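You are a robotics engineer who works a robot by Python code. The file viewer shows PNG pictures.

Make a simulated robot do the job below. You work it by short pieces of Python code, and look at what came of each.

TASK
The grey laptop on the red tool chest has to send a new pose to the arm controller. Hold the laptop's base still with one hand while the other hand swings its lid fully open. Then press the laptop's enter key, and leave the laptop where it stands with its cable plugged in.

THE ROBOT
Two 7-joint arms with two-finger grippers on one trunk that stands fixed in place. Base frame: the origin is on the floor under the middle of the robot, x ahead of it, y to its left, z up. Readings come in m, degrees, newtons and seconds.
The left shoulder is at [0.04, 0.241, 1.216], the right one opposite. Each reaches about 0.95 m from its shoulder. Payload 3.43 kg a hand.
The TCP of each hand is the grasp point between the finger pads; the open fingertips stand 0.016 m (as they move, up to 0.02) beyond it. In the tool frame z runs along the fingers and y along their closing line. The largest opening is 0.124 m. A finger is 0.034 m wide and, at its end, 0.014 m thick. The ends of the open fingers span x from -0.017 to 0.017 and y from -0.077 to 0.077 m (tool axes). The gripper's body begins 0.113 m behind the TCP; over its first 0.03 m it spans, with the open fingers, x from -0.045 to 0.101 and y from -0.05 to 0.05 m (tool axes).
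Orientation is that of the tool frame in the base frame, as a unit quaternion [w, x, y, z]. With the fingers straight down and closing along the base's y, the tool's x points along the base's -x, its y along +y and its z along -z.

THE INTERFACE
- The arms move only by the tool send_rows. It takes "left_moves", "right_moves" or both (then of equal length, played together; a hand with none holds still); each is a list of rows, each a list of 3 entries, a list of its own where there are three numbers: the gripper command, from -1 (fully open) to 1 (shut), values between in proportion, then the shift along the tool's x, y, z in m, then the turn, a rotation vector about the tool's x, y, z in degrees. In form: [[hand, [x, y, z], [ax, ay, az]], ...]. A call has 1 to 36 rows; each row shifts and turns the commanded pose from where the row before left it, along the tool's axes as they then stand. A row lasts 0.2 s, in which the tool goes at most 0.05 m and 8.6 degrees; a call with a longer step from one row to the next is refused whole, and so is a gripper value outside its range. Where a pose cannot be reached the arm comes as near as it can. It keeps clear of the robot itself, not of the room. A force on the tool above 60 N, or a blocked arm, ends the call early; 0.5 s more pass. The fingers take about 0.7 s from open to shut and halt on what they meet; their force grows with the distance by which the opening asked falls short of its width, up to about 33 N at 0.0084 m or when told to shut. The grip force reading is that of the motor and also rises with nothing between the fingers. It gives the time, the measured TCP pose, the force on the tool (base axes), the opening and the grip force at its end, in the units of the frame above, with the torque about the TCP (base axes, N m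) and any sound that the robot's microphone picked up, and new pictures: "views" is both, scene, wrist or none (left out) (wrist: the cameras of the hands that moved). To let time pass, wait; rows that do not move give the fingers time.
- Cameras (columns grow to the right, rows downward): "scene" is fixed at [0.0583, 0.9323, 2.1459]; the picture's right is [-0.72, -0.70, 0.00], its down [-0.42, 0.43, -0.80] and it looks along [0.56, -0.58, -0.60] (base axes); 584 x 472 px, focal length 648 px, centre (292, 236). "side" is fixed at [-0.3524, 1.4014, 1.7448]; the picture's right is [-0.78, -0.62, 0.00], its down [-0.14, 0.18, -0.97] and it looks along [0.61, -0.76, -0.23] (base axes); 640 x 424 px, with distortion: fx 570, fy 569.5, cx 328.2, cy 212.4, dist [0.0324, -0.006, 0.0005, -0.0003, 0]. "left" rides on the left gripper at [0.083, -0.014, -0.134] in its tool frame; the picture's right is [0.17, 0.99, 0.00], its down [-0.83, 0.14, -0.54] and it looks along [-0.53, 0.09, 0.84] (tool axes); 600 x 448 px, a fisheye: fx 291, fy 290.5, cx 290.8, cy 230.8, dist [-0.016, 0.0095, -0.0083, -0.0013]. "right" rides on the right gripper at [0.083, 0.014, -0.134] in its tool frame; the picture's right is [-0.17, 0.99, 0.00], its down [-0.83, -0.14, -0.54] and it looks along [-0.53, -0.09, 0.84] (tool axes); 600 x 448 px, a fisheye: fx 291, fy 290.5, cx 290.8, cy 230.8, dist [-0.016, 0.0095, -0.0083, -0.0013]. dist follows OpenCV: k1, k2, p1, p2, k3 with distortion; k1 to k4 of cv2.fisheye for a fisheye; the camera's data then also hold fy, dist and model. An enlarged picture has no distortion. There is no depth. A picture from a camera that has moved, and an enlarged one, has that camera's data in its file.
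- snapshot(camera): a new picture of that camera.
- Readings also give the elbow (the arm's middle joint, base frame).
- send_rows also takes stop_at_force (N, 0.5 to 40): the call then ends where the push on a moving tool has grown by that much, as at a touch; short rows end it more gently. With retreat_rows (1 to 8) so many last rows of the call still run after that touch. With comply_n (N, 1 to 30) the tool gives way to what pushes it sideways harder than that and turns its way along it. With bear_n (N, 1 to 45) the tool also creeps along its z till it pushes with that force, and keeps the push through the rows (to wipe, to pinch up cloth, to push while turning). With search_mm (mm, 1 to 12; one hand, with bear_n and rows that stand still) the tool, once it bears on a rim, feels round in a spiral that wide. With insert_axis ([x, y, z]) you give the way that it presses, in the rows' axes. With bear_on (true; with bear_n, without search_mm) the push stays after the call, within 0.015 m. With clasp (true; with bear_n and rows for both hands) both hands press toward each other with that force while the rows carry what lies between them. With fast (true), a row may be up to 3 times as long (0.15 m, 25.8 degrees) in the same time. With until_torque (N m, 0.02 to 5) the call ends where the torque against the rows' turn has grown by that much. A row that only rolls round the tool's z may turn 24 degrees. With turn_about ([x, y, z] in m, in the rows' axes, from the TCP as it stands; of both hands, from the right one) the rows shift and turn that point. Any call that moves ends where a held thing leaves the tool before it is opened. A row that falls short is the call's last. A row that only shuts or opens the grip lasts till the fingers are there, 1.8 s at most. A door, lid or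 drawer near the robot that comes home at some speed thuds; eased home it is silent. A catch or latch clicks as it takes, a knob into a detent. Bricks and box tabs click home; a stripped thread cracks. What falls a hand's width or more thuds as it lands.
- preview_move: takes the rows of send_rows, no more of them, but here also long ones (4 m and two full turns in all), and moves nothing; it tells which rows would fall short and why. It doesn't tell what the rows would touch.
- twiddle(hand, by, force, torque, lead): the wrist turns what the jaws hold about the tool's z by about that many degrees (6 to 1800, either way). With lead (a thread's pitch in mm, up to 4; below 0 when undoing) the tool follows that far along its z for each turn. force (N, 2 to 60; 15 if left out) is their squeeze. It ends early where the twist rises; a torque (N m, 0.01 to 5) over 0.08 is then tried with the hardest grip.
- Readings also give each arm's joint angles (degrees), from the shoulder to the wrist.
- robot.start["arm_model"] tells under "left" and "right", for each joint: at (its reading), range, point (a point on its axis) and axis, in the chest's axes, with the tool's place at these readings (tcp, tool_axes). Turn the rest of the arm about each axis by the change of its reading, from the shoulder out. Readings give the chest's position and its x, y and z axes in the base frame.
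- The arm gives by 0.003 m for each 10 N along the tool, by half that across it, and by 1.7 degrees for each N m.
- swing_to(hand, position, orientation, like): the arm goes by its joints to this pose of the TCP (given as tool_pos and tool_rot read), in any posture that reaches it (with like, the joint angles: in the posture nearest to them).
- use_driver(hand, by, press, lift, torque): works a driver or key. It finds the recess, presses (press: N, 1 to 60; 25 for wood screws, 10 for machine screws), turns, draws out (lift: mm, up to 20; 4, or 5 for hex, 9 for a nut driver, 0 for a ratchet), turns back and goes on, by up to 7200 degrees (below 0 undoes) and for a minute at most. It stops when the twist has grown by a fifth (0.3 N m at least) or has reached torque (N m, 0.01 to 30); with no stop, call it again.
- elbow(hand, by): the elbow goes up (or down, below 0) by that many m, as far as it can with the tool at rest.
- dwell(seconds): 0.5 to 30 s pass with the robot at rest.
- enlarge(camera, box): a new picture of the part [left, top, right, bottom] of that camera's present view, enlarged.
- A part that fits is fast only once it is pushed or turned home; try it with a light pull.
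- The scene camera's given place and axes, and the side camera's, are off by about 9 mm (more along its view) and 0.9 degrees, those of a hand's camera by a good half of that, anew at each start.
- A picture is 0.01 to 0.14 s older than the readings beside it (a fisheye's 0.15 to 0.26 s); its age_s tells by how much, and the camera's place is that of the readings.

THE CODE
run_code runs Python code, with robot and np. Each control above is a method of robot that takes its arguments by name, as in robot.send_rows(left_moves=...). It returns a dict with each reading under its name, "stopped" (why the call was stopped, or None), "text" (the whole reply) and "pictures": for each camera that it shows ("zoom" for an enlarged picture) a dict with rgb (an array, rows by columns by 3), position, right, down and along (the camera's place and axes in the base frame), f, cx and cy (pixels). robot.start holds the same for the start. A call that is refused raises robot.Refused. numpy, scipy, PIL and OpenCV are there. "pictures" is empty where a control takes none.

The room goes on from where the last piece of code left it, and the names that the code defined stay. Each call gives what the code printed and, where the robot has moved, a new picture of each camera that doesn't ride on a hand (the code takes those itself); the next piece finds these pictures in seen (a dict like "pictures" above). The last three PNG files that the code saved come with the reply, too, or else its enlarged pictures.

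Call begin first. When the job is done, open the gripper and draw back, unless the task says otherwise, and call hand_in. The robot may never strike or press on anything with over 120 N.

Request:
begin()

```text
The code runs in /workdir/runs/start0.
time: 0.0
left_tool_pos: [0.3884, 0.2995, 1.4831]
left_tool_rot: [-0.001, -0.083, 0.997, 0.001]
left_ft_force: [0.1, 0.4, -0.7]
left_torque: [0.02, 0.0, -0.02]
left_width: 0.1238
left_gripper_force: 0.1
left_joint angles: [165.5, -18.7, 130.8, 65.4, -85.0, -158.3, 43.1]
left_elbow: [0.1501, 0.148, 1.5536]
right_tool_pos: [0.3271, -0.0932, 1.4837]
right_tool_rot: [0.0, -0.083, 0.997, 0.0]
right_ft_force: [-0.1, -0.5, -0.3]
right_torque: [0.01, -0.02, 0.02]
right_width: 0.124
right_gripper_force: 0.0
right_joint angles: [159.5, 18.5, -105.5, 71.2, -102.3, 163.9, 156.0]
right_elbow: [0.1733, -0.3308, 1.5459]
chest position: [0.0013, 0.0016, 1.2158]
chest axes: [[1.0, 0.0, 0.0], [0.0, 1.0, 0.0], [0.0, 0.0, 1.0]]
at 0 s; pictures: scene, side
```

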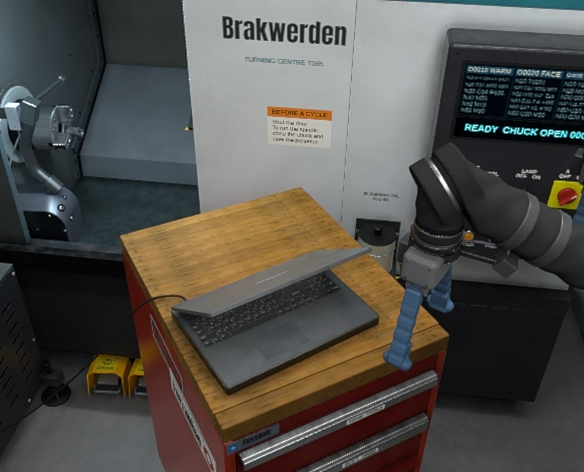

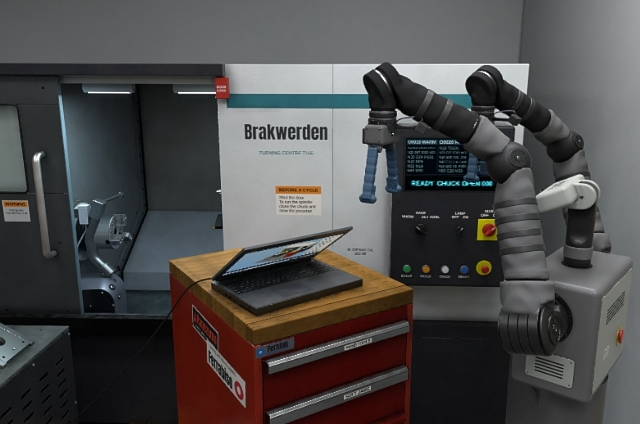

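```python
from PIL import Image
print(robot.start.keys())
print(robot.start['arm_model'])
for k,v in robot.start['pictures'].items():
    print(k,{a:b for a,b in v.items() if a!='rgb'})
def save(p,n): Image.fromarray(p['rgb'].astype('uint8')).save(n)
z=robot.enlarge(camera='scene',box=[140,210,420,420]); zs=z['pictures']['zoom']; save(zs,'a.png'); print({a:b for a,b in zs.items() if a!='rgb'})
z=robot.enlarge(camera='side',box=[190,200,390,340]); zd=z['pictures']['zoom']; save(zd,'b.png'); print({a:b for a,b in zd.items() if a!='rgb'})
z=robot.snapshot(camera='left'); save(z['pictures']['left'],'c.png');print({a:b for a,b in z['pictures']['left'].items() if a!='rgb'})
```

```text
dict_keys(['stopped', 'text', 'time', 'left_tool_pos', 'left_tool_rot', 'left_ft_force', 'left_torque', 'left_width', 'left_gripper_force', 'left_joint angles', 'left_elbow', 'right_tool_pos', 'right_tool_rot', 'right_ft_force', 'right_torque', 'right_width', 'right_gripper_force', 'right_joint angles', 'right_elbow', 'chest position', 'chest axes', 'pictures', 'arm_model'])
{'left': {'at': [165.52, -18.65, 130.8, 65.35, -84.99, -158.33, 43.13], 'range': [[-66.0, 170.0], [-23.0, 147.0], [-147.0, 147.0], [2.0, 144.0], [-164.0, 164.0], [-164.0, 164.0], [-172.0, 172.0]], 'point': [[0.04, 0.1683, 0.0], [0.04, 0.2412, 0.0], [0.066, 0.2061, 0.1008], [0.1484, 0.1465, 0.3382], [0.2237, 0.1833, 0.411], [0.3886, 0.3006, 0.5121], [0.3886, 0.3006, 0.4571]], 'axis': [[0.0, -1.0, 0.0], [-0.9683, 0.0, 0.25], [-0.2368, 0.3198, -0.9174], [-0.6807, 0.6191, 0.3916], [-0.7288, -0.5185, -0.4472], [-0.4797, -0.7213, 0.4996], [-0.0004, -0.0005, 1.0]], 'slides': [False, False, False, False, False, False, False], 'tcp': [0.3887, 0.3007, 0.2671], 'tool_axes': [[-0.9863, -0.1651, -0.0005], [-0.1651, 0.9863, 0.0004], [0.0004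, 0.0005, -1.0]]}, 'right': {'at': [159.52, 18.54, -105.46, 71.17, -102.35, 163.87, 156.03], 'range': [[-66.0, 170.0], [-23.0, 147.0], [-147.0, 147.0], [2.0, 144.0], [-164.0, 164.0], [-164.0, 164.0], [-172.0, 172.0]], 'point': [[0.04, -0.1684, 0.0], [0.04, -0.2413, 0.0], [0.0765, -0.2762, 0.0976], [0.1727, -0.3292, 0.3314], [0.2262, -0.2666, 0.4057], [0.3269, -0.0942, 0.5121], [0.3269, -0.0942, 0.4571]], 'axis': [[0.0, -1.0, 0.0], [0.9368, 0.0, -0.3499], [0.3318, -0.318, 0.8881], [-0.8732, 0.2527, 0.4167], [0.4449, 0.7623, 0.4701], [0.216, 0.8386, -0.5002], [0.0, 0.0, -1.0]], 'slides': [False, False, False, False, False, False, False], 'tcp': [0.3269, -0.0942, 0.2671], 'tool_axes': [[-0.9862, -0.1654, 0.0], [-0.1654, 0.9862, 0.0], [0.0, 0.0, -1.0]]}}
scene {'position': array([0.0583, 0.9323, 2.1459]), 'right': array([-0.7172, -0.6969,  0.    ]), 'down': array([-0.4157,  0.4279, -0.8026]), 'along': array([ 0.5593, -0.5756, -0.5966]), 'f': 648.4, 'cx': 292.0, 'cy': 236.0, 'age_s': 0.048}
right {'position': array([ 0.2409, -0.0936,  1.6168]), 'right': array([-5.e-04,  1.e+00, -2.e-04]), 'down': array([8.424e-01, 6.000e-04, 5.389e-01]), 'along': array([ 5.389e-01,  1.000e-04, -8.424e-01]), 'f': 291.0, 'cx': 290.8, 'cy': 230.8, 'fy': 290.5, 'dist': array([-0.016 ,  0.0095, -0.0083, -0.0013]), 'model': 'fisheye', 'age_s': 0.235}
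left {'position': array([0.3093, 0.2742, 1.6157]), 'right': array([-0.3261,  0.9453,  0.0023]), 'down': array([0.7967, 0.2735, 0.539 ]), 'along': array([ 0.5089,  0.1776, -0.8423]), 'f': 291.0, 'cx': 290.8, 'cy': 230.8, 'fy': 290.5, 'dist': array([-0.016 ,  0.0095, -0.0083, -0.0013]), 'model': 'fisheye', 'age_s': 0.213}
side {'position': array([-0.3524,  1.4014,  1.7448]), 'right': array([-0.7812, -0.6243,  0.    ]), 'down': array([-0.1432,  0.1792, -0.9733]), 'along': array([ 0.6077, -0.7603, -0.2294]), 'f': 570.0, 'cx': 328.2, 'cy': 212.4, 'fy': 569.5, 'dist': array([ 0.0324, -0.006 ,  0.0005, -0.0003,  0.    ]), 'model': 'radial', 'age_s': 0.04}
{'position': array([0.0583, 0.9323, 2.1459]), 'right': array([-0.7172, -0.6969,  0.    ]), 'down': array([-0.4157,  0.4279, -0.8026]), 'along': array([ 0.5593, -0.5756, -0.5966]), 'f': 1352.4, 'cx': 317.0, 'cy': 71.2, 'age_s': 0.048}
{'position': array([-0.3524,  1.4014,  1.7448]), 'right': array([-0.7812, -0.6243,  0.    ]), 'down': array([-0.1432,  0.1792, -0.9733]), 'along': array([ 0.6077, -0.7603, -0.2294]), 'f': 1721.8, 'cx': 434.8, 'cy': 37.4, 'age_s': 0.04}
{'position': array([0.3093, 0.2742, 1.6157]), 'right': array([-0.3261,  0.9453,  0.0023]), 'down': array([0.7967, 0.2735, 0.539 ]), 'along': array([ 0.5089,  0.1776, -0.8423]), 'f': 291.0, 'cx': 290.8, 'cy': 230.8, 'fy': 290.5, 'dist': array([-0.016 ,  0.0095, -0.0083, -0.0013]), 'model': 'fisheye', 'age_s': 0.213}
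at 0 s; pictures: a.png, b.png, c.png
```

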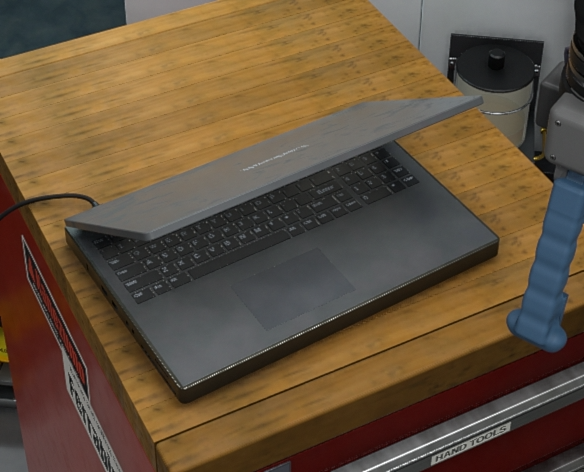

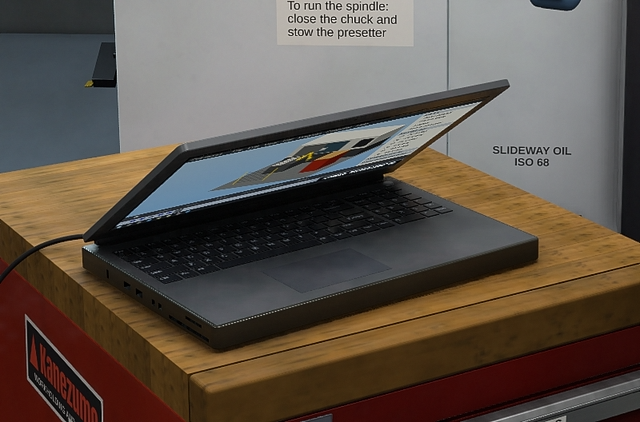

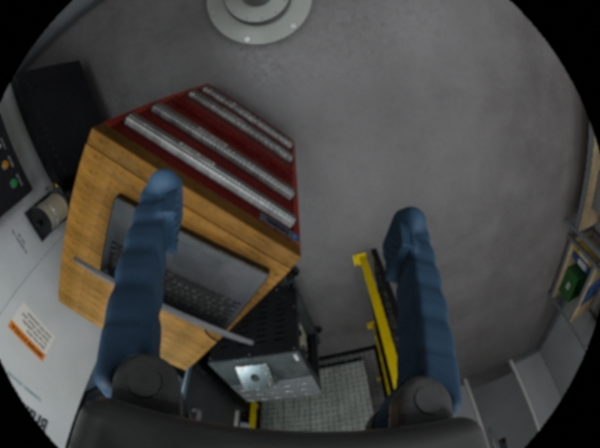

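```python
import cv2
from scipy.spatial.transform import Rotation as Rot
np.set_printoptions(precision=4,suppress=True,linewidth=150)
def ray(p,u,v):
    f=p['f'];fy=p.get('fy',f)
    K=np.array([[f,0,p['cx']],[0,fy,p['cy']],[0,0,1.]])
    pt=np.array([[[u,v]]],float)
    m=p.get('model')
    if m=='fisheye': x,y=cv2.fisheye.undistortPoints(pt,K,np.array(p['dist'],float))[0,0]
    elif m=='radial': x,y=cv2.undistortPoints(pt,K,np.array(p['dist'],float))[0,0]
    else: x,y=(u-p['cx'])/f,(v-p['cy'])/fy
    d=x*np.array(p['right'])+y*np.array(p['down'])+np.array(p['along'])
    return np.array(p['position']),d/np.linalg.norm(d)
def proj(p,X):
    X=np.atleast_2d(X)-np.array(p['position'])
    c=np.stack([X@p['right'],X@p['down'],X@p['along']],1)
    f=p['f'];fy=p.get('fy',f)
    K=np.array([[f,0,p['cx']],[0,fy,p['cy']],[0,0,1.]])
    m=p.get('model')
    if m=='fisheye': return cv2.fisheye.projectPoints(c[None],np.zeros(3),np.zeros(3),K,np.array(p['dist'],float))[0].reshape(-1,2)
    return cv2.projectPoints(c,np.zeros(3),np.zeros(3),K,np.array(p.get('dist',np.zeros(5)),float))[0].reshape(-1,2)
def tri(*obs):
    A=np.zeros((3,3));b=np.zeros(3);rs=[]
    for p,u,v in obs:
        o,d=ray(p,u,v);M=np.eye(3)-np.outer(d,d);A+=M;b+=M@o;rs.append((o,M))
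    X=np.linalg.solve(A,b)
    return X,[round(float(np.linalg.norm(M@(X-o))),4) for o,M in rs]
def onz(p,u,v,z):
    o,d=ray(p,u,v);return o+d*(z-o[2])/d[2]
for n,a,b in [('FL',(183,391),(216,328)),('FR',(498,238),(538,238)),('BL',(66,228),(83,247)),('LidL',(146,237),(182,148)),('LidR',(482,99),(508,82)),('table FL',(157,443),(189,375)),('FLbot',(184,404),(218,351)),('FRbot',(498,254),(538,261))]:
    print(n,*tri((zs,*a),(zd,*b)))
sc=robot.start['pictures']['scene']; sd=robot.start['pictures']['side']
for n,a,b in [('tFR',(449,334),(412,289)),('tBL',(121,236),(169,261))]:
    print(n,*tri((sc,*a),(sd,*b)))
r0=robot.snapshot(camera='right')['pictures']['right']; save(r0,'a.png')
l0=z['pictures']['left']
```

```text
FL [0.7277 0.3985 1.1329] [0.0194, 0.0194]
FR [0.6445 0.0165 1.1272] [0.0219, 0.0219]
BL [0.9821 0.3402 1.137 ] [0.0208, 0.0208]
LidL [0.778  0.3861 1.2913] [0.0196, 0.0196]
LidR [0.692  0.005  1.2858] [0.0206, 0.0206]
table FL [0.717  0.4428 1.1058] [0.0191, 0.0191]
FLbot [0.7305 0.3955 1.1089] [0.0203, 0.0203]
FRbot [0.6453 0.0134 1.1006] [0.0211, 0.0211]
tFR [ 0.5154 -0.0755  1.0952] [0.0198, 0.0198]
tBL [1.3381 0.2393 1.1079] [0.0221, 0.0221]
at 0 s; pictures: a.png
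```

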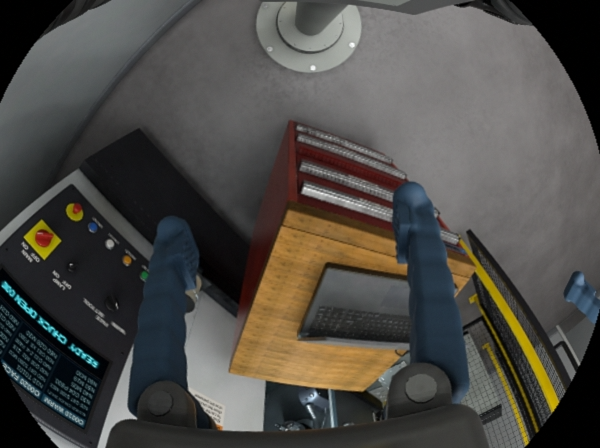

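```python
zl=robot.enlarge(camera='left',box=[50,110,330,380])['pictures']['zoom']; save(zl,'a.png')
zr=robot.enlarge(camera='right',box=[250,180,500,400])['pictures']['zoom']; save(zr,'b.png')
for p in (zl,zr): print({a:b for a,b in p.items() if a!='rgb'}, p['rgb'].shape)
for n,a,b in [('FR',(118,195),(326,264)),('LidR',(75,260),(298,338)),('tFR',(92,129),(289,203)),('tFL',(299,256),(475,270))]:
    print(n,*tri((l0,*a),(r0,*b)))
```

```text
{'position': array([0.3093, 0.2742, 1.6157]), 'right': array([-0.3261,  0.9453,  0.0023]), 'down': array([0.7967, 0.2735, 0.539 ]), 'along': array([ 0.5089,  0.1776, -0.8423]), 'f': 416.1, 'cx': 537.6, 'cy': 260.4, 'age_s': 0.213} (600, 600, 3)
{'position': array([ 0.2409, -0.0936,  1.6168]), 'right': array([-0.0005,  1.    , -0.0002]), 'down': array([0.8424, 0.0006, 0.5389]), 'along': array([ 0.5389,  0.0001, -0.8424]), 'f': 492.0, 'cx': 78.9, 'cy': 142.6, 'age_s': 0.235} (600, 600, 3)
FR [ 0.66   -0.0122  1.0986] [0.0026, 0.0026]
LidR [ 0.79   -0.0764  1.211 ] [0.0032, 0.0032]
tFR [ 0.5178 -0.0979  1.0863] [0.0046, 0.0046]
tFL [0.6996 0.4255 1.0863] [0.0096, 0.0096]
at 0 s; pictures: a.png, b.png
```

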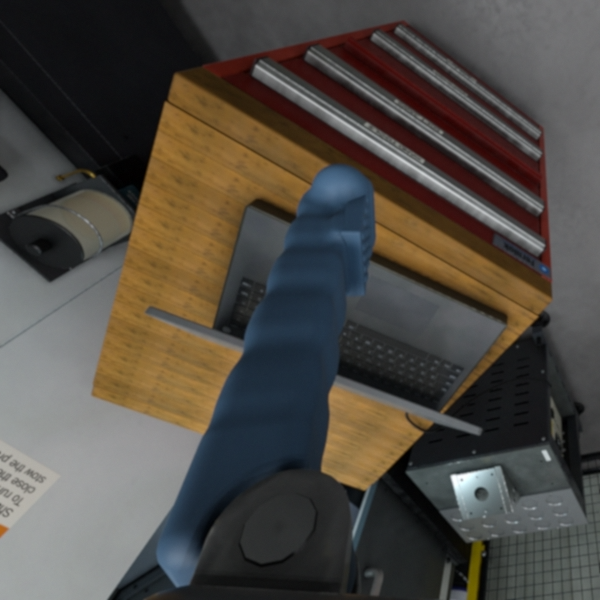

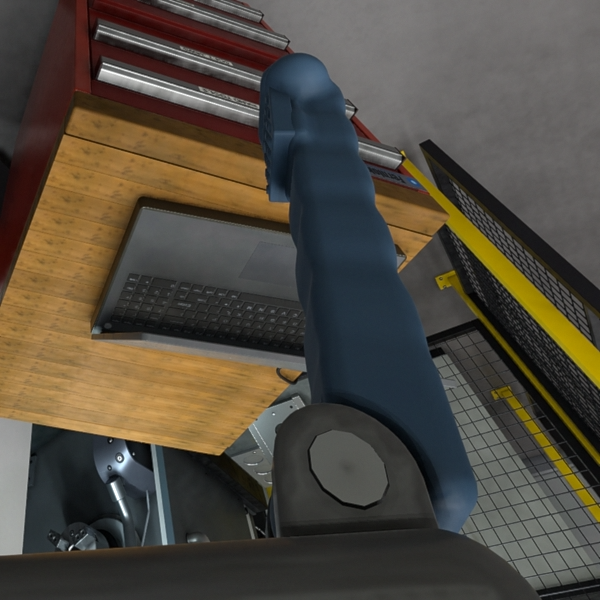

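```python
from scipy.optimize import least_squares
AM=robot.start['arm_model']; CH=np.array([0,0,1.216])
def fk(h,q,full=False):
    m=AM[h]; R=np.eye(3); t=np.zeros(3); pts=[]
    for i in range(7):
        p=np.array(m['point'][i]); a=np.array(m['axis'][i]); a=a/np.linalg.norm(a)
        pts.append(R@p+t+CH)
        Ri=Rot.from_rotvec(a*np.radians(q[i]-m['at'][i])).as_matrix()
        t=t+R@(p-Ri@p); R=R@Ri
    P=R@np.array(m['tcp'])+t+CH; Rt=R@np.array(m['tool_axes']).T
    return (P,Rt,np.array(pts)) if full else (P,Rt)
def q2R(q): return Rot.from_quat([q[1],q[2],q[3],q[0]]).as_matrix()
def R2q(R):
    x,y,z,w=Rot.from_matrix(R).as_quat(); return [float(w),float(x),float(y),float(z)]
def ik(h,P,R,q0,w=0.0002):
    rg=np.array(AM[h]['range']); q0=np.clip(q0,rg[:,0]+1.01,rg[:,1]-1.01)
    def f(q):
        p,r=fk(h,q); return np.r_[p-P,0.2*Rot.from_matrix(r@R.T).as_rotvec(),w*np.radians(q-q0)]
    s=least_squares(f,q0,bounds=(rg[:,0]+1,rg[:,1]-1),x_scale=50)
    return s.x,np.linalg.norm(s.fun[:3]),np.degrees(np.linalg.norm(s.fun[3:6])/0.2)
S=dict(robot.start)
def upd(r):
    for k,v in r.items():
        if k not in('pictures','text'): S[k]=v
    return r
def pose(h): return np.array(S[h+'_tool_pos']),q2R(S[h+'_tool_rot'])
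def show(r,hs=('left','right')):
    print('t',r.get('time'),'stopped',r.get('stopped'))
    for h in hs:
        if h+'_tool_pos' in r:
            print(h,'pos',r[h+'_tool_pos'],'z',q2R(r[h+'_tool_rot'])[:,2],'F',r[h+'_ft_force'],'T',r[h+'_torque'],'w',r[h+'_width'],'\n   q',r[h+'_joint angles'],'elb',r[h+'_elbow'])
def Rzx(z,x):
    z=np.array(z,float);z/=np.linalg.norm(z);x=np.array(x,float);x-=z*(x@z);x/=np.linalg.norm(x)
    return np.stack([x,np.cross(z,x),z],1)
def mkrows(P0,R0,way,g,step=0.04,ang=7.):
    rows=[];P=np.array(P0,float);R=R0
    for P1,R1 in way:
        P1=np.array(P1,float)
        rv=Rot.from_matrix(R.T@R1).as_rotvec()
        n=max(1,int(np.ceil(max(np.linalg.norm(P1-P)/step,np.degrees(np.linalg.norm(rv))/ang)-1e-9)))
        d=(P1-P)/n
        for i in range(n):
            rows.append([g,(R.T@d).tolist(),np.degrees(rv/n).tolist()])
            R=R@Rot.from_rotvec(rv/n).as_matrix()
        P=P1
    return rows
for h,s in(('left',1),('right',-1)):
    print(fk(h,S[h+'_joint angles'])[0])
    rg=np.array(AM[h]['range'])
    sh=np.array([0.04,0.241*s,1.216])
    r=least_squares(lambda q:fk(h,q)[0]-(sh+[1.2,0,0]),np.array(S[h+'_joint angles']),bounds=(rg[:,0],rg[:,1]),x_scale=50)
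    P,R,pts=fk(h,r.x,True);print(r.x,P,np.linalg.norm(P-sh));print(R);print(pts)
# lathe
for n,a,b in [('estop/main',(566,195),(488,230)),('panel TL',(448,30),(397,106)),('oil',(376,228),(0,0)),('B',(224,17),(245,123))]:
    if b[0]: print(n,*tri((sc,*a),(sd,*b)))
```

```text
[0.3888 0.3004 1.4828]
[ 91.4253  -4.6751 107.1496  10.2568   1.9132  -6.2212  43.0877] [0.9868 0.241  1.216 ] 0.9467586200467413
[[-0.0005  0.0002  1.    ]
 [-0.5154 -0.857  -0.0001]
 [ 0.857  -0.5154  0.0005]]
[[0.04   0.1683 1.216 ]
 [0.04   0.2412 1.216 ]
 [0.1495 0.2323 1.2188]
 [0.4076 0.2411 1.2159]
 [0.5165 0.2209 1.2222]
 [0.7418 0.2411 1.2159]
 [0.7968 0.2411 1.2159]]
[ 0.3268 -0.0939  1.4827]
[  91.6411    4.5896 -104.4711    9.8605 -160.5995    5.5892   42.7377] [ 0.9867 -0.2411  1.216 ] 0.9466937695239389
[[ 0.0165  0.0172  0.9997]
 [ 0.6369 -0.7709  0.0028]
 [ 0.7708  0.6367 -0.0236]]
[[ 0.04   -0.1684  1.216 ]
 [ 0.04   -0.2413  1.216 ]
 [ 0.1495 -0.25    1.2191]
 [ 0.4076 -0.2404  1.2187]
 [ 0.5164 -0.2613  1.225 ]
 [ 0.7418 -0.2418  1.2218]
 [ 0.7967 -0.2416  1.2205]]
estop/main [ 0.5636 -0.7498  1.1352] [0.0244, 0.0244]
panel TL [ 0.7983 -0.3868  1.6429] [0.0332, 0.0332]
B [ 1.4054 -0.2187  1.5695] [0.0207, 0.0207]
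at 0 s; pictures: none, as the robot has not moved
```

```python
def Rpy(pitch,yaw,roll=0):
    # pitch: from straight down toward forward; yaw about base z; roll about tool z
    R0=np.array([[-1,0,0],[0,1,0],[0,0,-1.]])
    return Rot.from_euler('z',yaw,degrees=True).as_matrix()@Rot.from_euler('y',-pitch,degrees=True).as_matrix()@R0@Rot.from_euler('z',roll,degrees=True).as_matrix()
G={'left':-1,'right':-1}
def prev(h,way,**k):
    rows=mkrows(*pose(h),way,G[h],step=1,ang=90)
    r=robot.preview_move(**{h+'_moves':rows}); print(r['text']); return r
def move(h,way,g=None,step=0.04,ang=7.,quiet=False,**k):
    if g is not None: G[h]=g
    rows=mkrows(*pose(h),way,G[h],step,ang)
    for i in range(0,len(rows),36):
        r=upd(robot.send_rows(**{h+'_moves':rows[i:i+36]},**k))
        if r['stopped']: break
    if not quiet: show(r,(h,))
    return r
def snap(c,n=None):
    p=robot.snapshot(camera=c)['pictures'][c]
    if n: save(p,n)
    return p
def zoom(c,box,n=None):
    p=robot.enlarge(camera=c,box=[int(b) for b in box])['pictures']['zoom']
    if n: save(p,n)
    return p
print(Rpy(20,-12))
w=[([0.55,0.24,1.38],Rpy(20,-12))]
prev('left',w)
r=move('left',w)
l1=snap('left','a.png')
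```

```text
[[-0.9192  0.2079  0.3345]
 [ 0.1954  0.9781 -0.0711]
 [-0.342   0.     -0.9397]]
left hand would fall short: row 1 (row 1: the arm would meet the robot's body; short by 0.042 m and 6.0 degrees; another posture of the arm reaches the last pose)
t 2.1 stopped stopped in row 6 (left hand): the arm was blocked (arm near the robot's body); the commanded pose is now the measured one
left pos [0.4977, 0.2604, 1.4132] z [ 0.2292 -0.0338 -0.9728] F [0.2, -0.1, 0.2] T [0.0, 0.02, 0.02] w 0.1238 
   q [165.8, -19.0, 145.3, 74.8, -111.8, -111.6, 5.8] elb [0.1517, 0.1398, 1.5511]
at 2 s; pictures: scene, side, a.png
```

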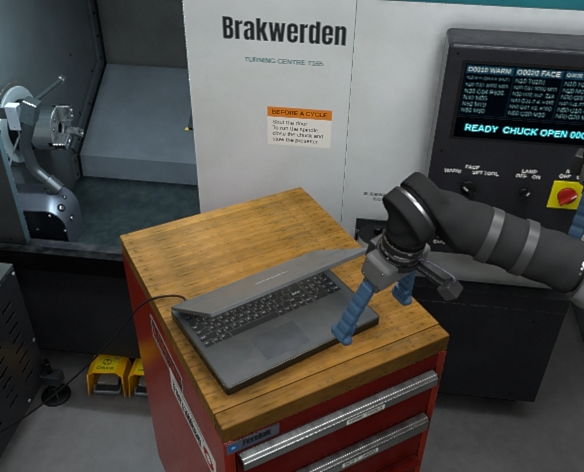

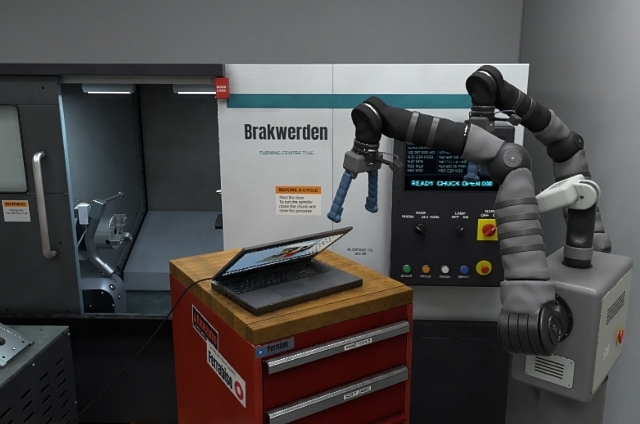

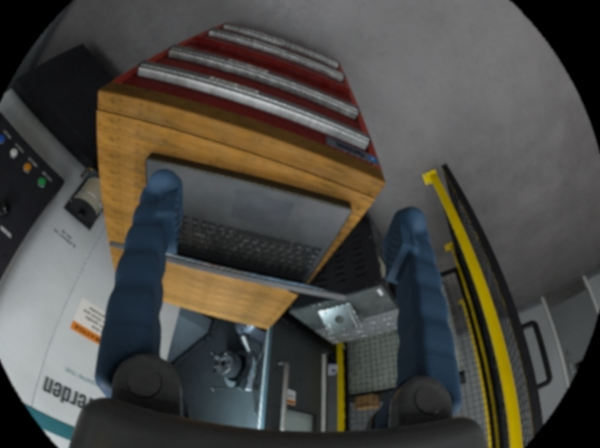

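```python
l1z=zoom('left',[90,90,390,390],'a.png'); print({a:b for a,b in l1z.items() if a!='rgb'})
rng=np.random.default_rng(0)
def iks(h,P,R,n=30):
    rg=np.array(AM[h]['range']);out=[]
    for i in range(n):
        q,e,a=ik(h,np.array(P),R,rng.uniform(rg[:,0],rg[:,1]),w=1e-5)
        if e<0.001 and a<0.3:
            out.append((q,fk(h,q,True)[2][3],np.min(np.minimum(q-rg[:,0],rg[:,1]-q))))
    out.sort(key=lambda o:-o[2]);return out
for q,e,m in iks('left',[0.55,0.24,1.38],Rpy(20,-12))[:14]: print(q.round(0),e,round(m))
print()
for q,e,m in iks('left',[0.75,0.33,1.13],Rpy(35,0))[:14]: print(q.round(0),e,round(m))
```

```text
{'position': array([0.3861, 0.2583, 1.5232]), 'right': array([-0.0718,  0.996 , -0.0532]), 'down': array([0.6946, 0.0882, 0.714 ]), 'along': array([ 0.7158,  0.0143, -0.6981]), 'f': 420.4, 'cx': 419.4, 'cy': 276.0, 'age_s': 0.213}
[ 121.   37.  -71.   78. -146.  152.  150.] [0.2991 0.4388 1.386 ] 12
[ 134.   39.  -92.   78. -118.  131.  164.] [0.2608 0.4453 1.4274] 8
[ 134.   39.  -92.   78.  157. -131.   79.] [0.2611 0.4453 1.427 ] 7
[ 139.   38. -101.   78.  157. -124.   72.] [0.2449 0.4432 1.4448] 7
[ 159.   28. -138.   78.  -72.   99.  166.] [0.1787 0.3973 1.5185] 6
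[ -42.  142.   82.   78. -111.  126.  166.] [0.2497 0.4441 1.4395] 5
[ -40.  142.   78.   78.  158. -123.   72.] [0.2426 0.4426 1.4472] 5
[-35. 143.  69.  78. -99. 117. 168.] [0.2275 0.4374 1.4639] 4
[ 122.   37.  -73.   78.  160. -150.   95.] [0.2957 0.4401 1.3898] 4
[ 121.   37.  -71.   78.  162. -152.   98.] [0.2993 0.4387 1.3858] 2
[ -31.  145.   62.   78.  161. -112.   61.] [0.2143 0.4305 1.4785] 2
[ 118.   36.  -65.   78. -158.  162.  142.] [0.3099 0.4338 1.3745] 2
[ 162.  -21.  145.   78. -110.  -98.   -9.] [0.1701 0.1238 1.5391] 2
[162. -21. 146.  78.  10.  98. 112.] [0.1693 0.1252 1.5399] 1

[ 90.  44. -71.  77.  95. -94.  59.] [0.3256 0.4723 1.2264] 67
[ 86.  42. -63.  77.  93. -99.  60.] [0.3301 0.4667 1.2084] 65
[ 98.  45. -84.  77.  99. -86.  58.] [0.3185 0.4774 1.2578] 63
[  76.   36.  -44.   77.   87. -111.   60.] [0.3433 0.4417 1.1622] 53
[ 108.   45. -101.   77.  104.  -77.   57.] [0.3109 0.4762 1.2966] 46
[  65.   12.   -1.   77.   62. -135.   49.] [0.3775 0.3152 1.0906] 29
[ 67.  -4.  21.  77. 115. 134. 110.] [0.3891 0.2254 1.1022] 19
[ 123.   39. -129.   77.  115.  -60.   51.] [0.3008 0.4537 1.3641] 18
[  71.  -11.   31.   77.   20. -129.   19.] [0.3911 0.1882 1.1212] 12
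[ 107.   45. -100.   77. -120.   78. -167.] [0.3113 0.4765 1.2941] 5
[ 106.   45.  -97.   77. -121.   79. -168.] [0.3123 0.4771 1.289 ] 4
[ 130.   33. -144.   77.  125.  -50.   44.] [0.2975 0.4263 1.4019] 3
[ -52.  144.   42.   77.  -87.   53. -161.] [0.2984 0.4379 1.3881] 3
[ 66.  22. -16.  77. 162. 128. 144.] [0.3658 0.3707 1.1056] 2
at 2 s; pictures: a.png
```

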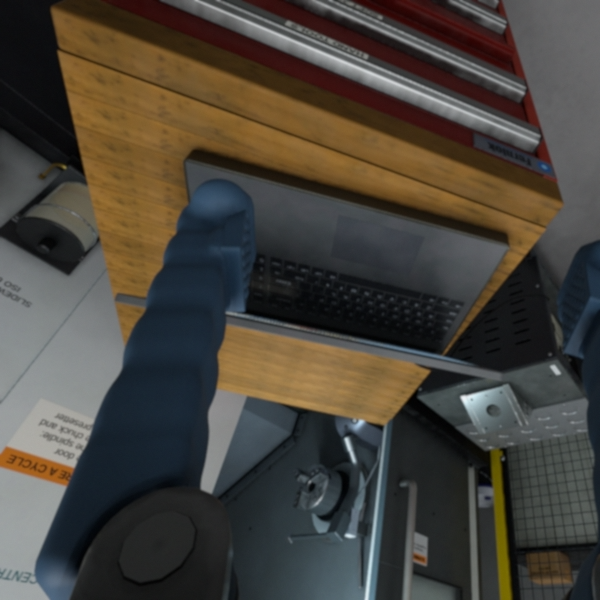

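```python
w=[([0.52,0.0,1.38],Rpy(25,0))]
r=prev('right',w); print({k:v for k,v in r.items() if k!='text'})
for q,e,m in iks('right',*w[0])[:8]: print(q.round(0),e,round(m))
```

```text
right hand would fall short: row 1 (row 1: joint 6, 7 at its end (1 is at the shoulder); short by 0.083 m and 9.0 degrees; another posture of the arm reaches the last pose)
{'stopped': None, 'right hand would fall short': 'row 1 (row 1: joint 6, 7 at its end (1 is at the shoulder); short by 0.083 m and 9.0 degrees; another posture of the arm reaches the last pose)', 'pictures': {}}
[ 154.    7. -119.   76.  -77.   98. -155.] [ 0.2164 -0.2599  1.538 ] 16
[ 130.   11.  -82.   76.  150. -132.  115.] [ 0.3149 -0.2831  1.4565] 14
[ 131.   11.  -82.   76.  150. -131.  115.] [ 0.3141 -0.2833  1.4574] 14
[ 131.   11.  -83.   76.  150. -130.  114.] [ 0.3114 -0.2838  1.4604] 14
[ 160.    3. -130.   76.  -63.   91. -158.] [ 0.1851 -0.2362  1.5538] 10
[ 168.   -6. -146.   76.  -41.   84. -167.] [ 0.1417 -0.1865  1.565 ] 1
at 2 s; pictures: scene, side
```

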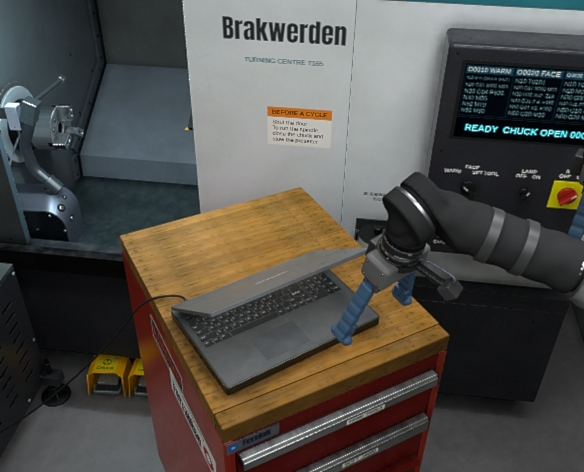

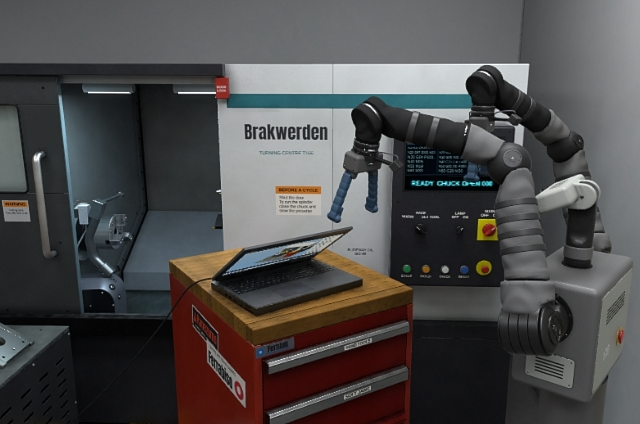

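```python
def adj(p,e):
    # e: 6 errors in camera frame (shift, rotvec)
    M=np.stack([p['right'],p['down'],p['along']],1)
    U,_,Vt=np.linalg.svd(M);M=U@Vt
    M2=M@Rot.from_rotvec(e[3:]).as_matrix()
    q=dict(p);q['position']=np.array(p['position'])+M@e[:3];q['right'],q['down'],q['along']=M2.T
    return q
def model(m):
    cx,cy,zt,yaw,W,D,th,L,ang,hz=m[:10]
    d=np.array([np.cos(yaw),np.sin(yaw),0]);l=np.array([-np.sin(yaw),np.cos(yaw),0]);u=np.array([0,0,1.])
    F=np.array([cx,cy,zt+th]);P={}
    for s,n in((1,'L'),(-1,'R')):
        P['F'+n]=F+s*W/2*l;P['B'+n]=F+s*W/2*l+D*d
        P['F'+n+'b']=P['F'+n]-th*u
        P['Lid'+n]=P['B'+n]+hz*u+L*(-np.cos(ang)*d+np.sin(ang)*u)
    for i,n in enumerate(['tFR','tFL','tBL','tBR']): P[n]=np.array([m[10+2*i],m[11+2*i],zt])
    return P
OBS=[('left',zl,dict(FR=(247,208),FL=(506,324),LidR=(148,311),LidL=(481,432),tFR=(166,101),tBR=(93,394),tBL=(365,490))),
('right',zr,dict(FR=(141,207),tFR=(64,134),tBL=(222,455))),
('left',l1z,dict(FR=(186,160),FL=(509,247),LidR=(117,299),LidL=(502,375),tFR=(58,48),tFL=(546,227),tBL=(384,425))),
('scene',zs,dict(FL=(183,391),FR=(498,238),BL=(66,228),LidL=(146,237),LidR=(482,99),tFL=(157,443),FLb=(184,404),FRb=(498,254))),
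('side',zd,dict(FL=(216,328),FR=(538,238),BL=(83,247),LidL=(182,148),LidR=(508,82),tFL=(189,375),FLb=(218,351),FRb=(538,261))),
('scene',sc,dict(tFR=(449,334),tBL=(121,236),tBR=(299,187))),
('side',sd,dict(tFR=(412,289),tBL=(169,261)))]
CAMS=['left','right','scene','side']
def fit(OBS,m0):
    n=len(m0)
    def res(x):
        P=model(x[:n]);out=[]
        for c,p,o in OBS:
            i=CAMS.index(c);q=adj(p,x[n+6*i:n+6*i+6])
            for k,uv in o.items(): out+=list((proj(q,P[k])[0]-uv)/1.5)
        for i,c in enumerate(CAMS):
            s=0.55 if i<2 else 1
            out+=list(x[n+6*i:n+6*i+3]/(0.007*s))+list(x[n+6*i+3:n+6*i+6]/np.radians(0.7*s))
        out.append((x[9]-0.005)/0.004);out.append((x[7]-x[5])/0.005)
        return np.array(out)
    s=least_squares(res,np.r_[m0,np.zeros(24)],x_scale=0.01,loss='soft_l1')
    cov=np.linalg.inv(s.jac.T@s.jac)
    return s.x[:n],{c:s.x[n+6*i:n+6*i+6] for i,c in enumerate(CAMS)},s,np.sqrt(np.diag(cov))[:n]
m0=[0.69,0.2,1.09,-0.21,0.39,0.26,0.025,0.26,0.65,0.005,0.52,-0.09,0.7,0.43,1.33,0.23,1.15,-0.3]
m,E,s,sg=fit(OBS,m0)
print(m,'\n',sg);print(np.degrees(m[[3,8]]));print(E);print(s.fun.round(1))
for k,v in model(m).items():print(k,v)
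```

```text
[ 0.706   0.1875  1.0861 -0.2233  0.3959  0.2698  0.0242  0.2681  0.6254  0.0044  0.5601 -0.107   0.7332  0.4297  1.3706  0.221   1.1941 -0.3082] 
 [0.0045 0.0042 0.0057 0.0057 0.0023 0.003  0.0013 0.004  0.0132 0.0038 0.0038 0.0051 0.005  0.004  0.0104 0.0065 0.0105 0.0088]
[-12.7929  35.8329]
{'left': array([ 0.0027,  0.0011,  0.0051, -0.0082,  0.0011,  0.0044]), 'right': array([ 0.0019, -0.0028, -0.0009,  0.0027,  0.0051,  0.0009]), 'scene': array([ 0.0036, -0.0017,  0.0032,  0.0014,  0.0095, -0.0101]), 'side': array([-0.003 ,  0.0039,  0.0001, -0.0015, -0.0122, -0.0055])}
[-0.2 -1.3  1.4 -0.1 -0.1  0.3  0.8 -0.7 -1.1 -1.1  0.1  1.   1.6 -0.   0.1  0.4  0.1 -0.9  0.   0.1 -0.1  0.6 -1.   0.1  0.6 -1.2 -0.7  1.4  0.9
 -0.1 -0.1  1.  -0.5  0.7 -0.1 -1.2  0.6  0.3 -0.1 -0.   1.3 -0.2 -0.2 -0.6 -0.1  0.8 -0.   1.  -0.8  0.1 -0.   0.1  0.2  0.5 -0.   0.2  0.1  0.
  0.2 -0.1  0.4 -0.4 -0.9  1.  -0.1 -0.6 -6.1 -6.8  0.1  0.   1.7  0.4 -3.8 -2.8  0.8 -1.2  0.7  0.3  1.3 -1.2  0.2  0.7  0.5 -0.7 -0.2  0.4  0.8
  0.1  0.5 -0.2  0.5  0.1  0.8 -0.8 -0.4  0.6  0.  -0.1 -1.  -0.5 -0.2 -0.3]
FL [0.7498 0.3806 1.1103]
BL [1.0129 0.3208 1.1103]
FLb [0.7498 0.3806 1.0861]
LidL [0.8009 0.369  1.2717]
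FR [ 0.6621 -0.0055  1.1103]
BR [ 0.9253 -0.0652  1.1103]
FRb [ 0.6621 -0.0055  1.0861]
LidR [ 0.7133 -0.0171  1.2717]
tFR [ 0.5601 -0.107   1.0861]
tFL [0.7332 0.4297 1.0861]
tBL [1.3706 0.221  1.0861]
tBR [ 1.1941 -0.3082  1.0861]
at 2 s; pictures: none, as the robot has not moved
```

```python
P,R=pose('left')
c=proj(sd,P)[0];print(c)
zoom('side',[c[0]-45,c[1]-55,c[0]+55,c[1]+25],'a.png')
c=proj(sc,P)[0];print(c)
zoom('scene',[c[0]-55,c[1]-55,c[0]+55,c[1]+35],'b.png')
zoom('side',[200,215,320,300],'c.png')
for P,R in [([0.58,-0.06,1.25],Rpy(85,15,180)),([0.72,-0.02,1.24],Rpy(85,15,180)),([0.91,-0.06,1.33],Rpy(88,15,180))]:
    for q,e,mm in iks('right',P,R)[:10]: print(q.round(0),e,round(mm))
    print()
```

```text
[347.0266 211.0527]
[384.8135 307.4701]
[  59.   26.  -46.  134.   40. -105.  -97.] [ 0.3418 -0.3825  1.0606] 10
[  63.   29.  -50.  134.   41. -104.  -93.] [ 0.3443 -0.3995  1.0835] 10
[  74.   35.  -61.  134.   43. -101.  -82.] [ 0.346  -0.4309  1.1413] 10
[  78.   37.  -66.  134.   43. -100.  -79.] [ 0.3452 -0.4393  1.1633] 10
[ 127.   36. -118.  134.   41.  -85.  -43.] [ 0.3008 -0.4318  1.3917] 10
[ 128.   35. -119.  134.   41.  -85.  -42.] [ 0.2985 -0.4289  1.3981] 10
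[ 36. -11. -18. 134. 141. 106. -31.] [ 0.276  -0.1595  0.9463] 10
[ 57.  24. -43. 134. 154. 105.  14.] [ 0.3401 -0.3725  1.049 ] 10
[ 36. -14. -16. 134. 140. 105. -34.] [ 0.2697 -0.1432  0.9462] 9
[ 35. -15. -16. 134. 140. 105. -34.] [ 0.2685 -0.1401  0.9464] 8

[  68.   22.  -54.  105.   29.  -78. -105.] [ 0.3706 -0.3531  1.1005] 39
[ 81.  28. -72. 105.  31. -75. -89.] [ 0.3751 -0.387   1.1753] 39
[ 87.  29. -79. 105.  31. -74. -84.] [ 0.3745 -0.3933  1.2028] 39
[  44.  -14.  -14.  105.   17.  -79. -155.] [ 0.3092 -0.1472  0.984 ] 9
[ 135.   11. -142.  105.   28.  -59.  -25.] [ 0.3134 -0.2942  1.456 ] 5
[ 61.  16. -45. 105. 162.  79.  21.] [ 0.3639 -0.3232  1.0625] 2
[ 63.  18. -47. 105. 163.  79.  24.] [ 0.3656 -0.3304  1.0704] 1
[ 63.  18. -47. 105. 163.  79.  24.] [ 0.3658 -0.3311  1.0712] 1

[ 102.   14.  -93.   52.   38.  -29. -105.] [ 0.3949 -0.3015  1.2907] 37
[  94.   13.  -73.   52.   37.  -34. -121.] [ 0.402  -0.2964  1.2492] 36
[ 113.   11. -121.   52.   32.  -21.  -77.] [ 0.3809 -0.2846  1.3466] 26
[  90.   12.  -62.   52. -163.   37.   32.] [ 0.4045 -0.2878  1.2278] 1
[ 78. -22.  24.  52.   9. -47. 167.] [ 0.3831 -0.1162  1.1735] 1
[ 77. -20.  18.  52.  11. -47. 171.] [ 0.3864 -0.1279  1.1677] 1
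[ 77. -20.  18.  52.  11. -47. 171.] [ 0.3864 -0.1279  1.1677] 1
[ 122.    3. -146.   52.   15.  -16.  -36.] [ 0.366  -0.2454  1.3858] 1
[ 77. -20.  18.  52.  11. -47. 171.] [ 0.3864 -0.1279  1.1677] 1
[ 122.    3. -146.   52.   15.  -16.  -36.] [ 0.366  -0.2454  1.3858] 1
at 2 s; pictures: a.png, b.png, c.png
```

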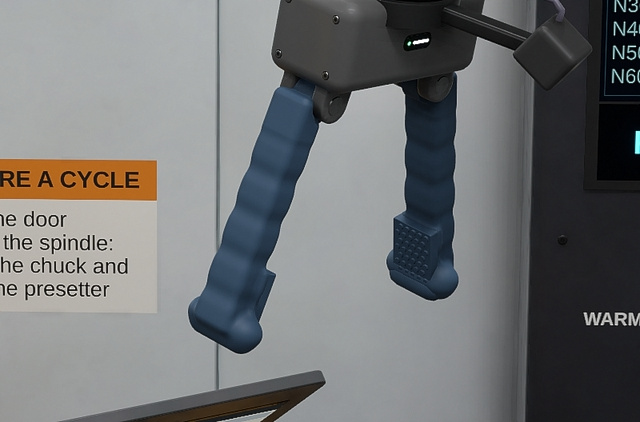

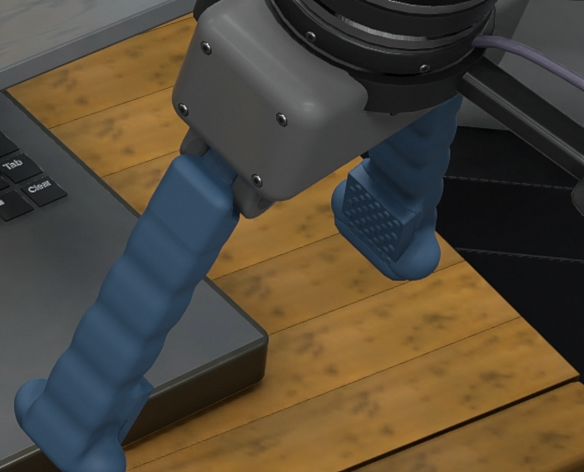

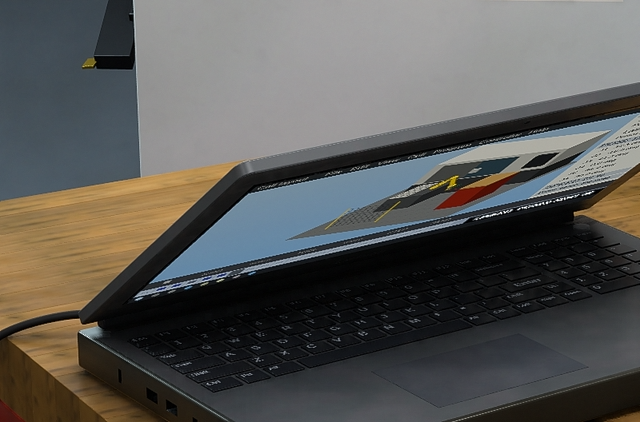

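```python
def jpath(h,q0,q1,n=11):
    q0=np.array(q0,float);q1=np.array(q1,float)
    for t in np.linspace(0,1,n):
        P,R,pts=fk(h,q0+(q1-q0)*t,True);print(round(t,1),'tcp',P.round(2),'wr',pts[5].round(2),'el',pts[3].round(2))
for P,R in [([0.52,0.48,1.42],Rpy(40,0)),([0.55,0.48,1.42],Rpy(60,0))]:
    L=iks('left',P,R)
    for q,e,mm in L[:10]: print(q.round(0),e,round(mm))
    jpath('left',S['left_joint angles'],L[0][0])
L=iks('right',[0.55,-0.15,1.42],Rpy(80,10,180))
for q,e,mm in L[:10]: print(q.round(0),e,round(mm))
q,_,_=ik('right',np.array([0.55,-0.15,1.42]),Rpy(80,10,180),np.array([110,37,-90,130,42,-93,-62.]));print(q)
jpath('right',S['right_joint angles'],q)
```

```text
[ 142.   65.  -92.   84.  137. -123.   62.] [0.1541 0.56   1.359 ] 27
[ -26.  116.   71.   84.  138. -115.   57.] [0.132  0.5578 1.3786] 26
[ -25.  116.   69.   84.  138. -114.   56.] [0.1289 0.5571 1.3815] 26
[ 120.   63.  -60.   84.  139. -143.   75.] [0.1994 0.5538 1.3255] 21
[ 119.   62.  -59.   84.  139. -144.   76.] [0.2012 0.5532 1.3243] 20
[ 126.   64.  -69.   84. -145.  136.  148.] [0.1852 0.5571 1.3351] 19
[ -3. 125.  32.  84. 145. -93.  41.] [0.0773 0.5296 1.4408] 19
[ -1. 128.  28.  84. 147. -90.  39.] [0.0707 0.5226 1.4505] 17
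[125. -12.  68.  84.  41. 142.  54.] [0.3306 0.1949 1.4363] 11
[121. -10.  62.  84.  37. 154.  45.] [0.3455 0.2059 1.4173] 10
0.0 tcp [0.5  0.26 1.41] wr [0.44 0.27 1.65] el [0.15 0.14 1.55]
0.1 tcp [0.5  0.38 1.47] wr [0.36 0.44 1.67] el [0.16 0.2  1.56]
0.2 tcp [0.45 0.53 1.54] wr [0.24 0.57 1.66] el [0.16 0.26 1.56]
0.3 tcp [0.35 0.67 1.61] wr [0.11 0.63 1.65] el [0.16 0.31 1.55]
0.4 tcp [0.2  0.74 1.69] wr [-0.01  0.62  1.65] el [0.16 0.36 1.54]
0.5 tcp [0.08 0.71 1.78] wr [-0.08  0.57  1.68] el [0.16 0.4  1.53]
0.6 tcp [0.06 0.62 1.86] wr [-0.09  0.49  1.72] el [0.16 0.43 1.5 ]
0.7 tcp [0.16 0.53 1.88] wr [-0.03  0.43  1.75] el [0.16 0.47 1.48]
0.8 tcp [0.32 0.47 1.81] wr [0.09 0.4  1.76] el [0.16 0.5  1.45]
0.9 tcp [0.47 0.46 1.64] wr [0.23 0.42 1.71] el [0.16 0.53 1.41]
1.0 tcp [0.52 0.48 1.42] wr [0.36 0.48 1.61] el [0.15 0.56 1.36]
[ 123.   74.  -72.   99.  112. -100.   55.] [0.1417 0.5858 1.2934] 45
[ 104.   71.  -48.   99.  112. -110.   58.] [0.1719 0.58   1.2702] 45
[  94.   67.  -34.   99.  111. -117.   61.] [0.1966 0.5716 1.2538] 45
[-20. 106.  63.  99. 115. -86.  50.] [0.0988 0.5844 1.3336] 41
[-17. 107.  58.  99. 115. -84.  49.] [0.094  0.5834 1.3387] 40
[ 12. 128.   9.  99. 130. -52.  31.] [0.0212 0.5269 1.4465] 19
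[  82.   49.   -5.   99.  116. -152.   74.] [0.2857 0.5146 1.2142] 12
[  82.   48.   -5.   99.  116. -152.   75.] [0.2872 0.5132 1.2138] 12
[  99.   69.  -41.   99. -142.  113.  165.] [0.1818 0.577  1.2633] 7
[127. -17.  77.  99.  69. 123.  60.] [0.3233 0.1633 1.4369] 6
0.0 tcp [0.5  0.26 1.41] wr [0.44 0.27 1.65] el [0.15 0.14 1.55]
0.1 tcp [0.51 0.39 1.44] wr [0.39 0.45 1.64] el [0.17 0.21 1.56]
0.2 tcp [0.48 0.54 1.47] wr [0.28 0.58 1.61] el [0.19 0.27 1.55]
0.3 tcp [0.39 0.7  1.51] wr [0.16 0.66 1.58] el [0.2  0.33 1.54]
0.4 tcp [0.24 0.81 1.57] wr [0.04 0.67 1.58] el [0.2  0.38 1.51]
0.5 tcp [0.1  0.82 1.66] wr [-0.04  0.63  1.6 ] el [0.2  0.43 1.49]
0.6 tcp [0.05 0.74 1.77] wr [-0.06  0.56  1.64] el [0.2  0.47 1.46]
0.7 tcp [0.12 0.62 1.84] wr [-0.01  0.49  1.68] el [0.2  0.5  1.42]
0.8 tcp [0.29 0.53 1.82] wr [0.09 0.45 1.69] el [0.19 0.54 1.38]
0.9 tcp [0.46 0.49 1.66] wr [0.22 0.45 1.65] el [0.17 0.56 1.34]
1.0 tcp [0.55 0.48 1.42] wr [0.34 0.48 1.54] el [0.14 0.59 1.29]
[  81.   23.  -25.  127.   86. -141.  -87.] [ 0.3829 -0.3713  1.1896] 17
[  82.   25.  -28.  127.   86. -137.  -86.] [ 0.3777 -0.3855  1.1982] 17
[  83.   26.  -28.  127.   86. -137.  -86.] [ 0.3761 -0.3895  1.2008] 17
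[  86.   31.  -33.  127.   85. -130.  -86.] [ 0.3633 -0.4163  1.2203] 17
[130.  51. -88. 127.  80. -86. -79.] [ 0.2333 -0.5064  1.3819] 17
[ 151.   49. -112.  127. -142.   71.   64.] [ 0.1794 -0.4976  1.4397] 17
[ -21.  134.   58.  127. -140.   64.   71.] [ 0.1531 -0.4856  1.4663] 13
[ 122.   50.  -79.  127. -154.   92.   45.] [ 0.2537 -0.5041  1.359 ] 10
[-15. 137.  51. 127.  73. -58. -72.] [ 0.1329 -0.4727  1.4861] 10
[ 119.   50.  -75.  127. -155.   94.   43.] [ 0.2613 -0.5024  1.3502] 9
[124.2743  50.6312 -80.8704 126.6495  80.7713 -90.6568 -80.1277]
0.0 tcp [ 0.33 -0.09  1.48] wr [ 0.33 -0.09  1.73] el [ 0.17 -0.33  1.55]
0.1 tcp [ 0.35 -0.07  1.46] wr [ 0.34 -0.1   1.7 ] el [ 0.19 -0.35  1.53]
0.2 tcp [ 0.37 -0.02  1.44] wr [ 0.35 -0.11  1.67] el [ 0.2  -0.37  1.52]
0.3 tcp [0.36 0.04 1.46] wr [ 0.36 -0.12  1.64] el [ 0.22 -0.39  1.5 ]
0.4 tcp [0.35 0.09 1.5 ] wr [ 0.36 -0.13  1.62] el [ 0.23 -0.41  1.49]
0.5 tcp [0.35 0.11 1.56] wr [ 0.36 -0.14  1.59] el [ 0.24 -0.42  1.47]
0.6 tcp [0.39 0.09 1.61] wr [ 0.35 -0.15  1.56] el [ 0.25 -0.44  1.45]
0.7 tcp [0.45 0.05 1.62] wr [ 0.35 -0.16  1.54] el [ 0.25 -0.46  1.43]
0.8 tcp [ 0.51 -0.01  1.58] wr [ 0.34 -0.17  1.51] el [ 0.25 -0.47  1.41]
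0.9 tcp [ 0.55 -0.08  1.51] wr [ 0.33 -0.18  1.49] el [ 0.25 -0.49  1.38]
1.0 tcp [ 0.55 -0.15  1.42] wr [ 0.31 -0.19  1.46] el [ 0.25 -0.5   1.36]
at 2 s; pictures: none, as the robot has not moved
```

```python
def ok(h,way):
    rows=mkrows(*pose(h),way,G[h],step=0.1,ang=20)
    r=robot.preview_move(**{h+'_moves':rows}); print(r['text']); return not any('fall short' in k and 'no ' not in k for k in r)
def swing(h,P,R,like=None):
    k={} if like is None else dict(like=[float(x) for x in like])
    try:
        r=upd(robot.swing_to(hand=h,position=[float(x) for x in P],orientation=R2q(R),**k)); show(r,(h,)); return r
    except robot.Refused as e: print('refused',e)
w=[([0.47,0.48,1.45],Rpy(20,0))]
if ok('left',w):
    r=move('left',w)
    if not r['stopped']:
        swing('left',[0.55,0.48,1.42],Rpy(60,0),[123,74,-72,99,112,-100,55])
```

```text
every row is in reach
t 3.9 stopped None
left pos [0.471, 0.4799, 1.4485] z [ 0.3407 -0.005  -0.9401] F [0.4, -0.1, 0.4] T [0.02, -0.01, -0.03] w 0.1238 
   q [156.6, -4.6, 115.5, 63.5, -99.3, -118.5, -10.9] elb [0.2006, 0.2374, 1.5482]
refused it found no way there; nothing moved
at 4 s; pictures: scene, side
```

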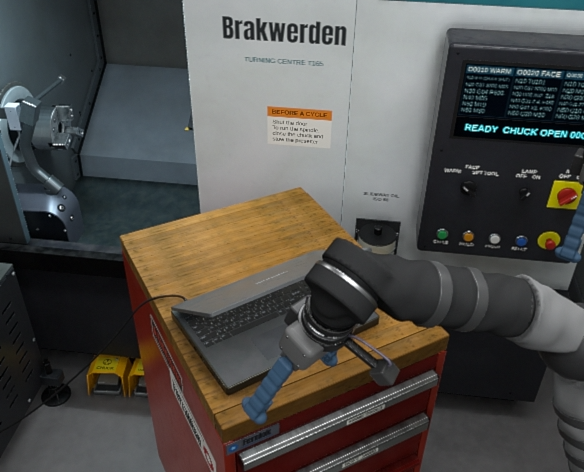

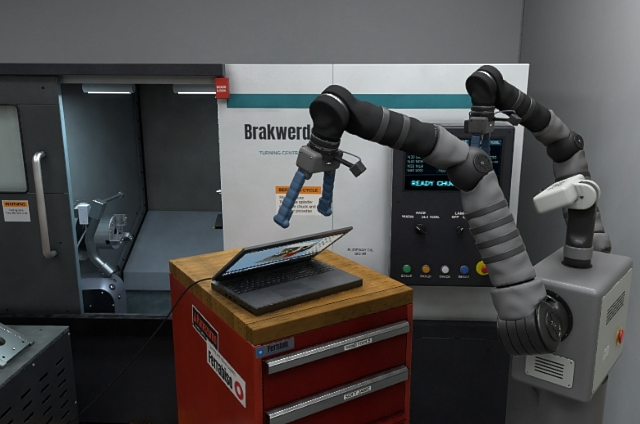

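```python
def ikq3(h,P,R,q0,q3):
    rg=np.array(AM[h]['range']); q0=np.clip(q0,rg[:,0]+1.01,rg[:,1]-1.01)
    def f(q):
        p,r=fk(h,q); return np.r_[p-P,0.2*Rot.from_matrix(r@R.T).as_rotvec(),0.1*np.radians(q[2]-q3)]
    s=least_squares(f,q0,bounds=(rg[:,0]+1,rg[:,1]-1),x_scale=50)
    return s.x,np.linalg.norm(s.fun[:6])
Pa,Ra=np.array([0.58,0.66,1.42]),Rpy(65,30)
q=np.array(S['left_joint angles']);P0,R0=pose('left')
for t in np.linspace(0,1,6)[1:]:
    q,e,a=ik('left',P0+(Pa-P0)*t,R0@Rot.from_rotvec(t*Rot.from_matrix(R0.T@Ra).as_rotvec()).as_matrix(),q);print(q.round(0),e)
for q3 in range(100,-101,-20):
    q,e=ikq3('left',Pa,Ra,q,q3);print(q.round(0),round(e,4),fk('left',q,True)[2][3])
ok('left',[(Pa,Ra)])
```

```text
[ 155.   -6.  110.   69.  -98. -105.  -20.] 7.776804930776485e-08
[152.  -7. 106.  75. -95. -92. -28.] 6.048085170642119e-08
[149.  -7. 104.  79. -89. -79. -35.] 5.2694256421794155e-08
[146.  -7. 103.  83. -82. -67. -43.] 5.002753997263016e-08
[142.  -6. 104.  85. -71. -56. -51.] 5.424524052443904e-08
[139.  -6. 100.  85. -67. -60. -50.] 0.0 [0.284  0.233  1.4908]
[124.  -6.  80.  85. -46. -80. -38.] 0.0 [0.3425 0.233  1.4246]
[ 109.   -1.   60.   85.  -22. -100.  -21.] 0.0 [0.3822 0.2646 1.3481]
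[  95.   11.   40.   85.    7. -119.    2.] 0.0 [0.3924 0.3302 1.2709]
[  85.   28.   20.   85.   40. -131.   30.] 0.0 [0.3599 0.4222 1.2156]
[  81.   46.    0.   85.   64. -128.   49.] 0.0 [0.294  0.5066 1.2055]
[  85.   60.  -20.   85.   75. -117.   57.] 0.0 [0.2327 0.554  1.2275]
[  95.   68.  -40.   85.   80. -108.   59.] 0.0 [0.1924 0.5736 1.2535]
[ 109.   72.  -60.   85.   83. -101.   60.] 0.0 [0.1664 0.5812 1.2752]
[124.  74. -80.  85.  86. -96.  61.] 0.0 [0.1471 0.584  1.2942]
[ 139.   74. -100.   85.   88.  -90.   61.] 0.0 [0.1306 0.584  1.3129]
every row is in reach
at 4 s; pictures: scene, side
```

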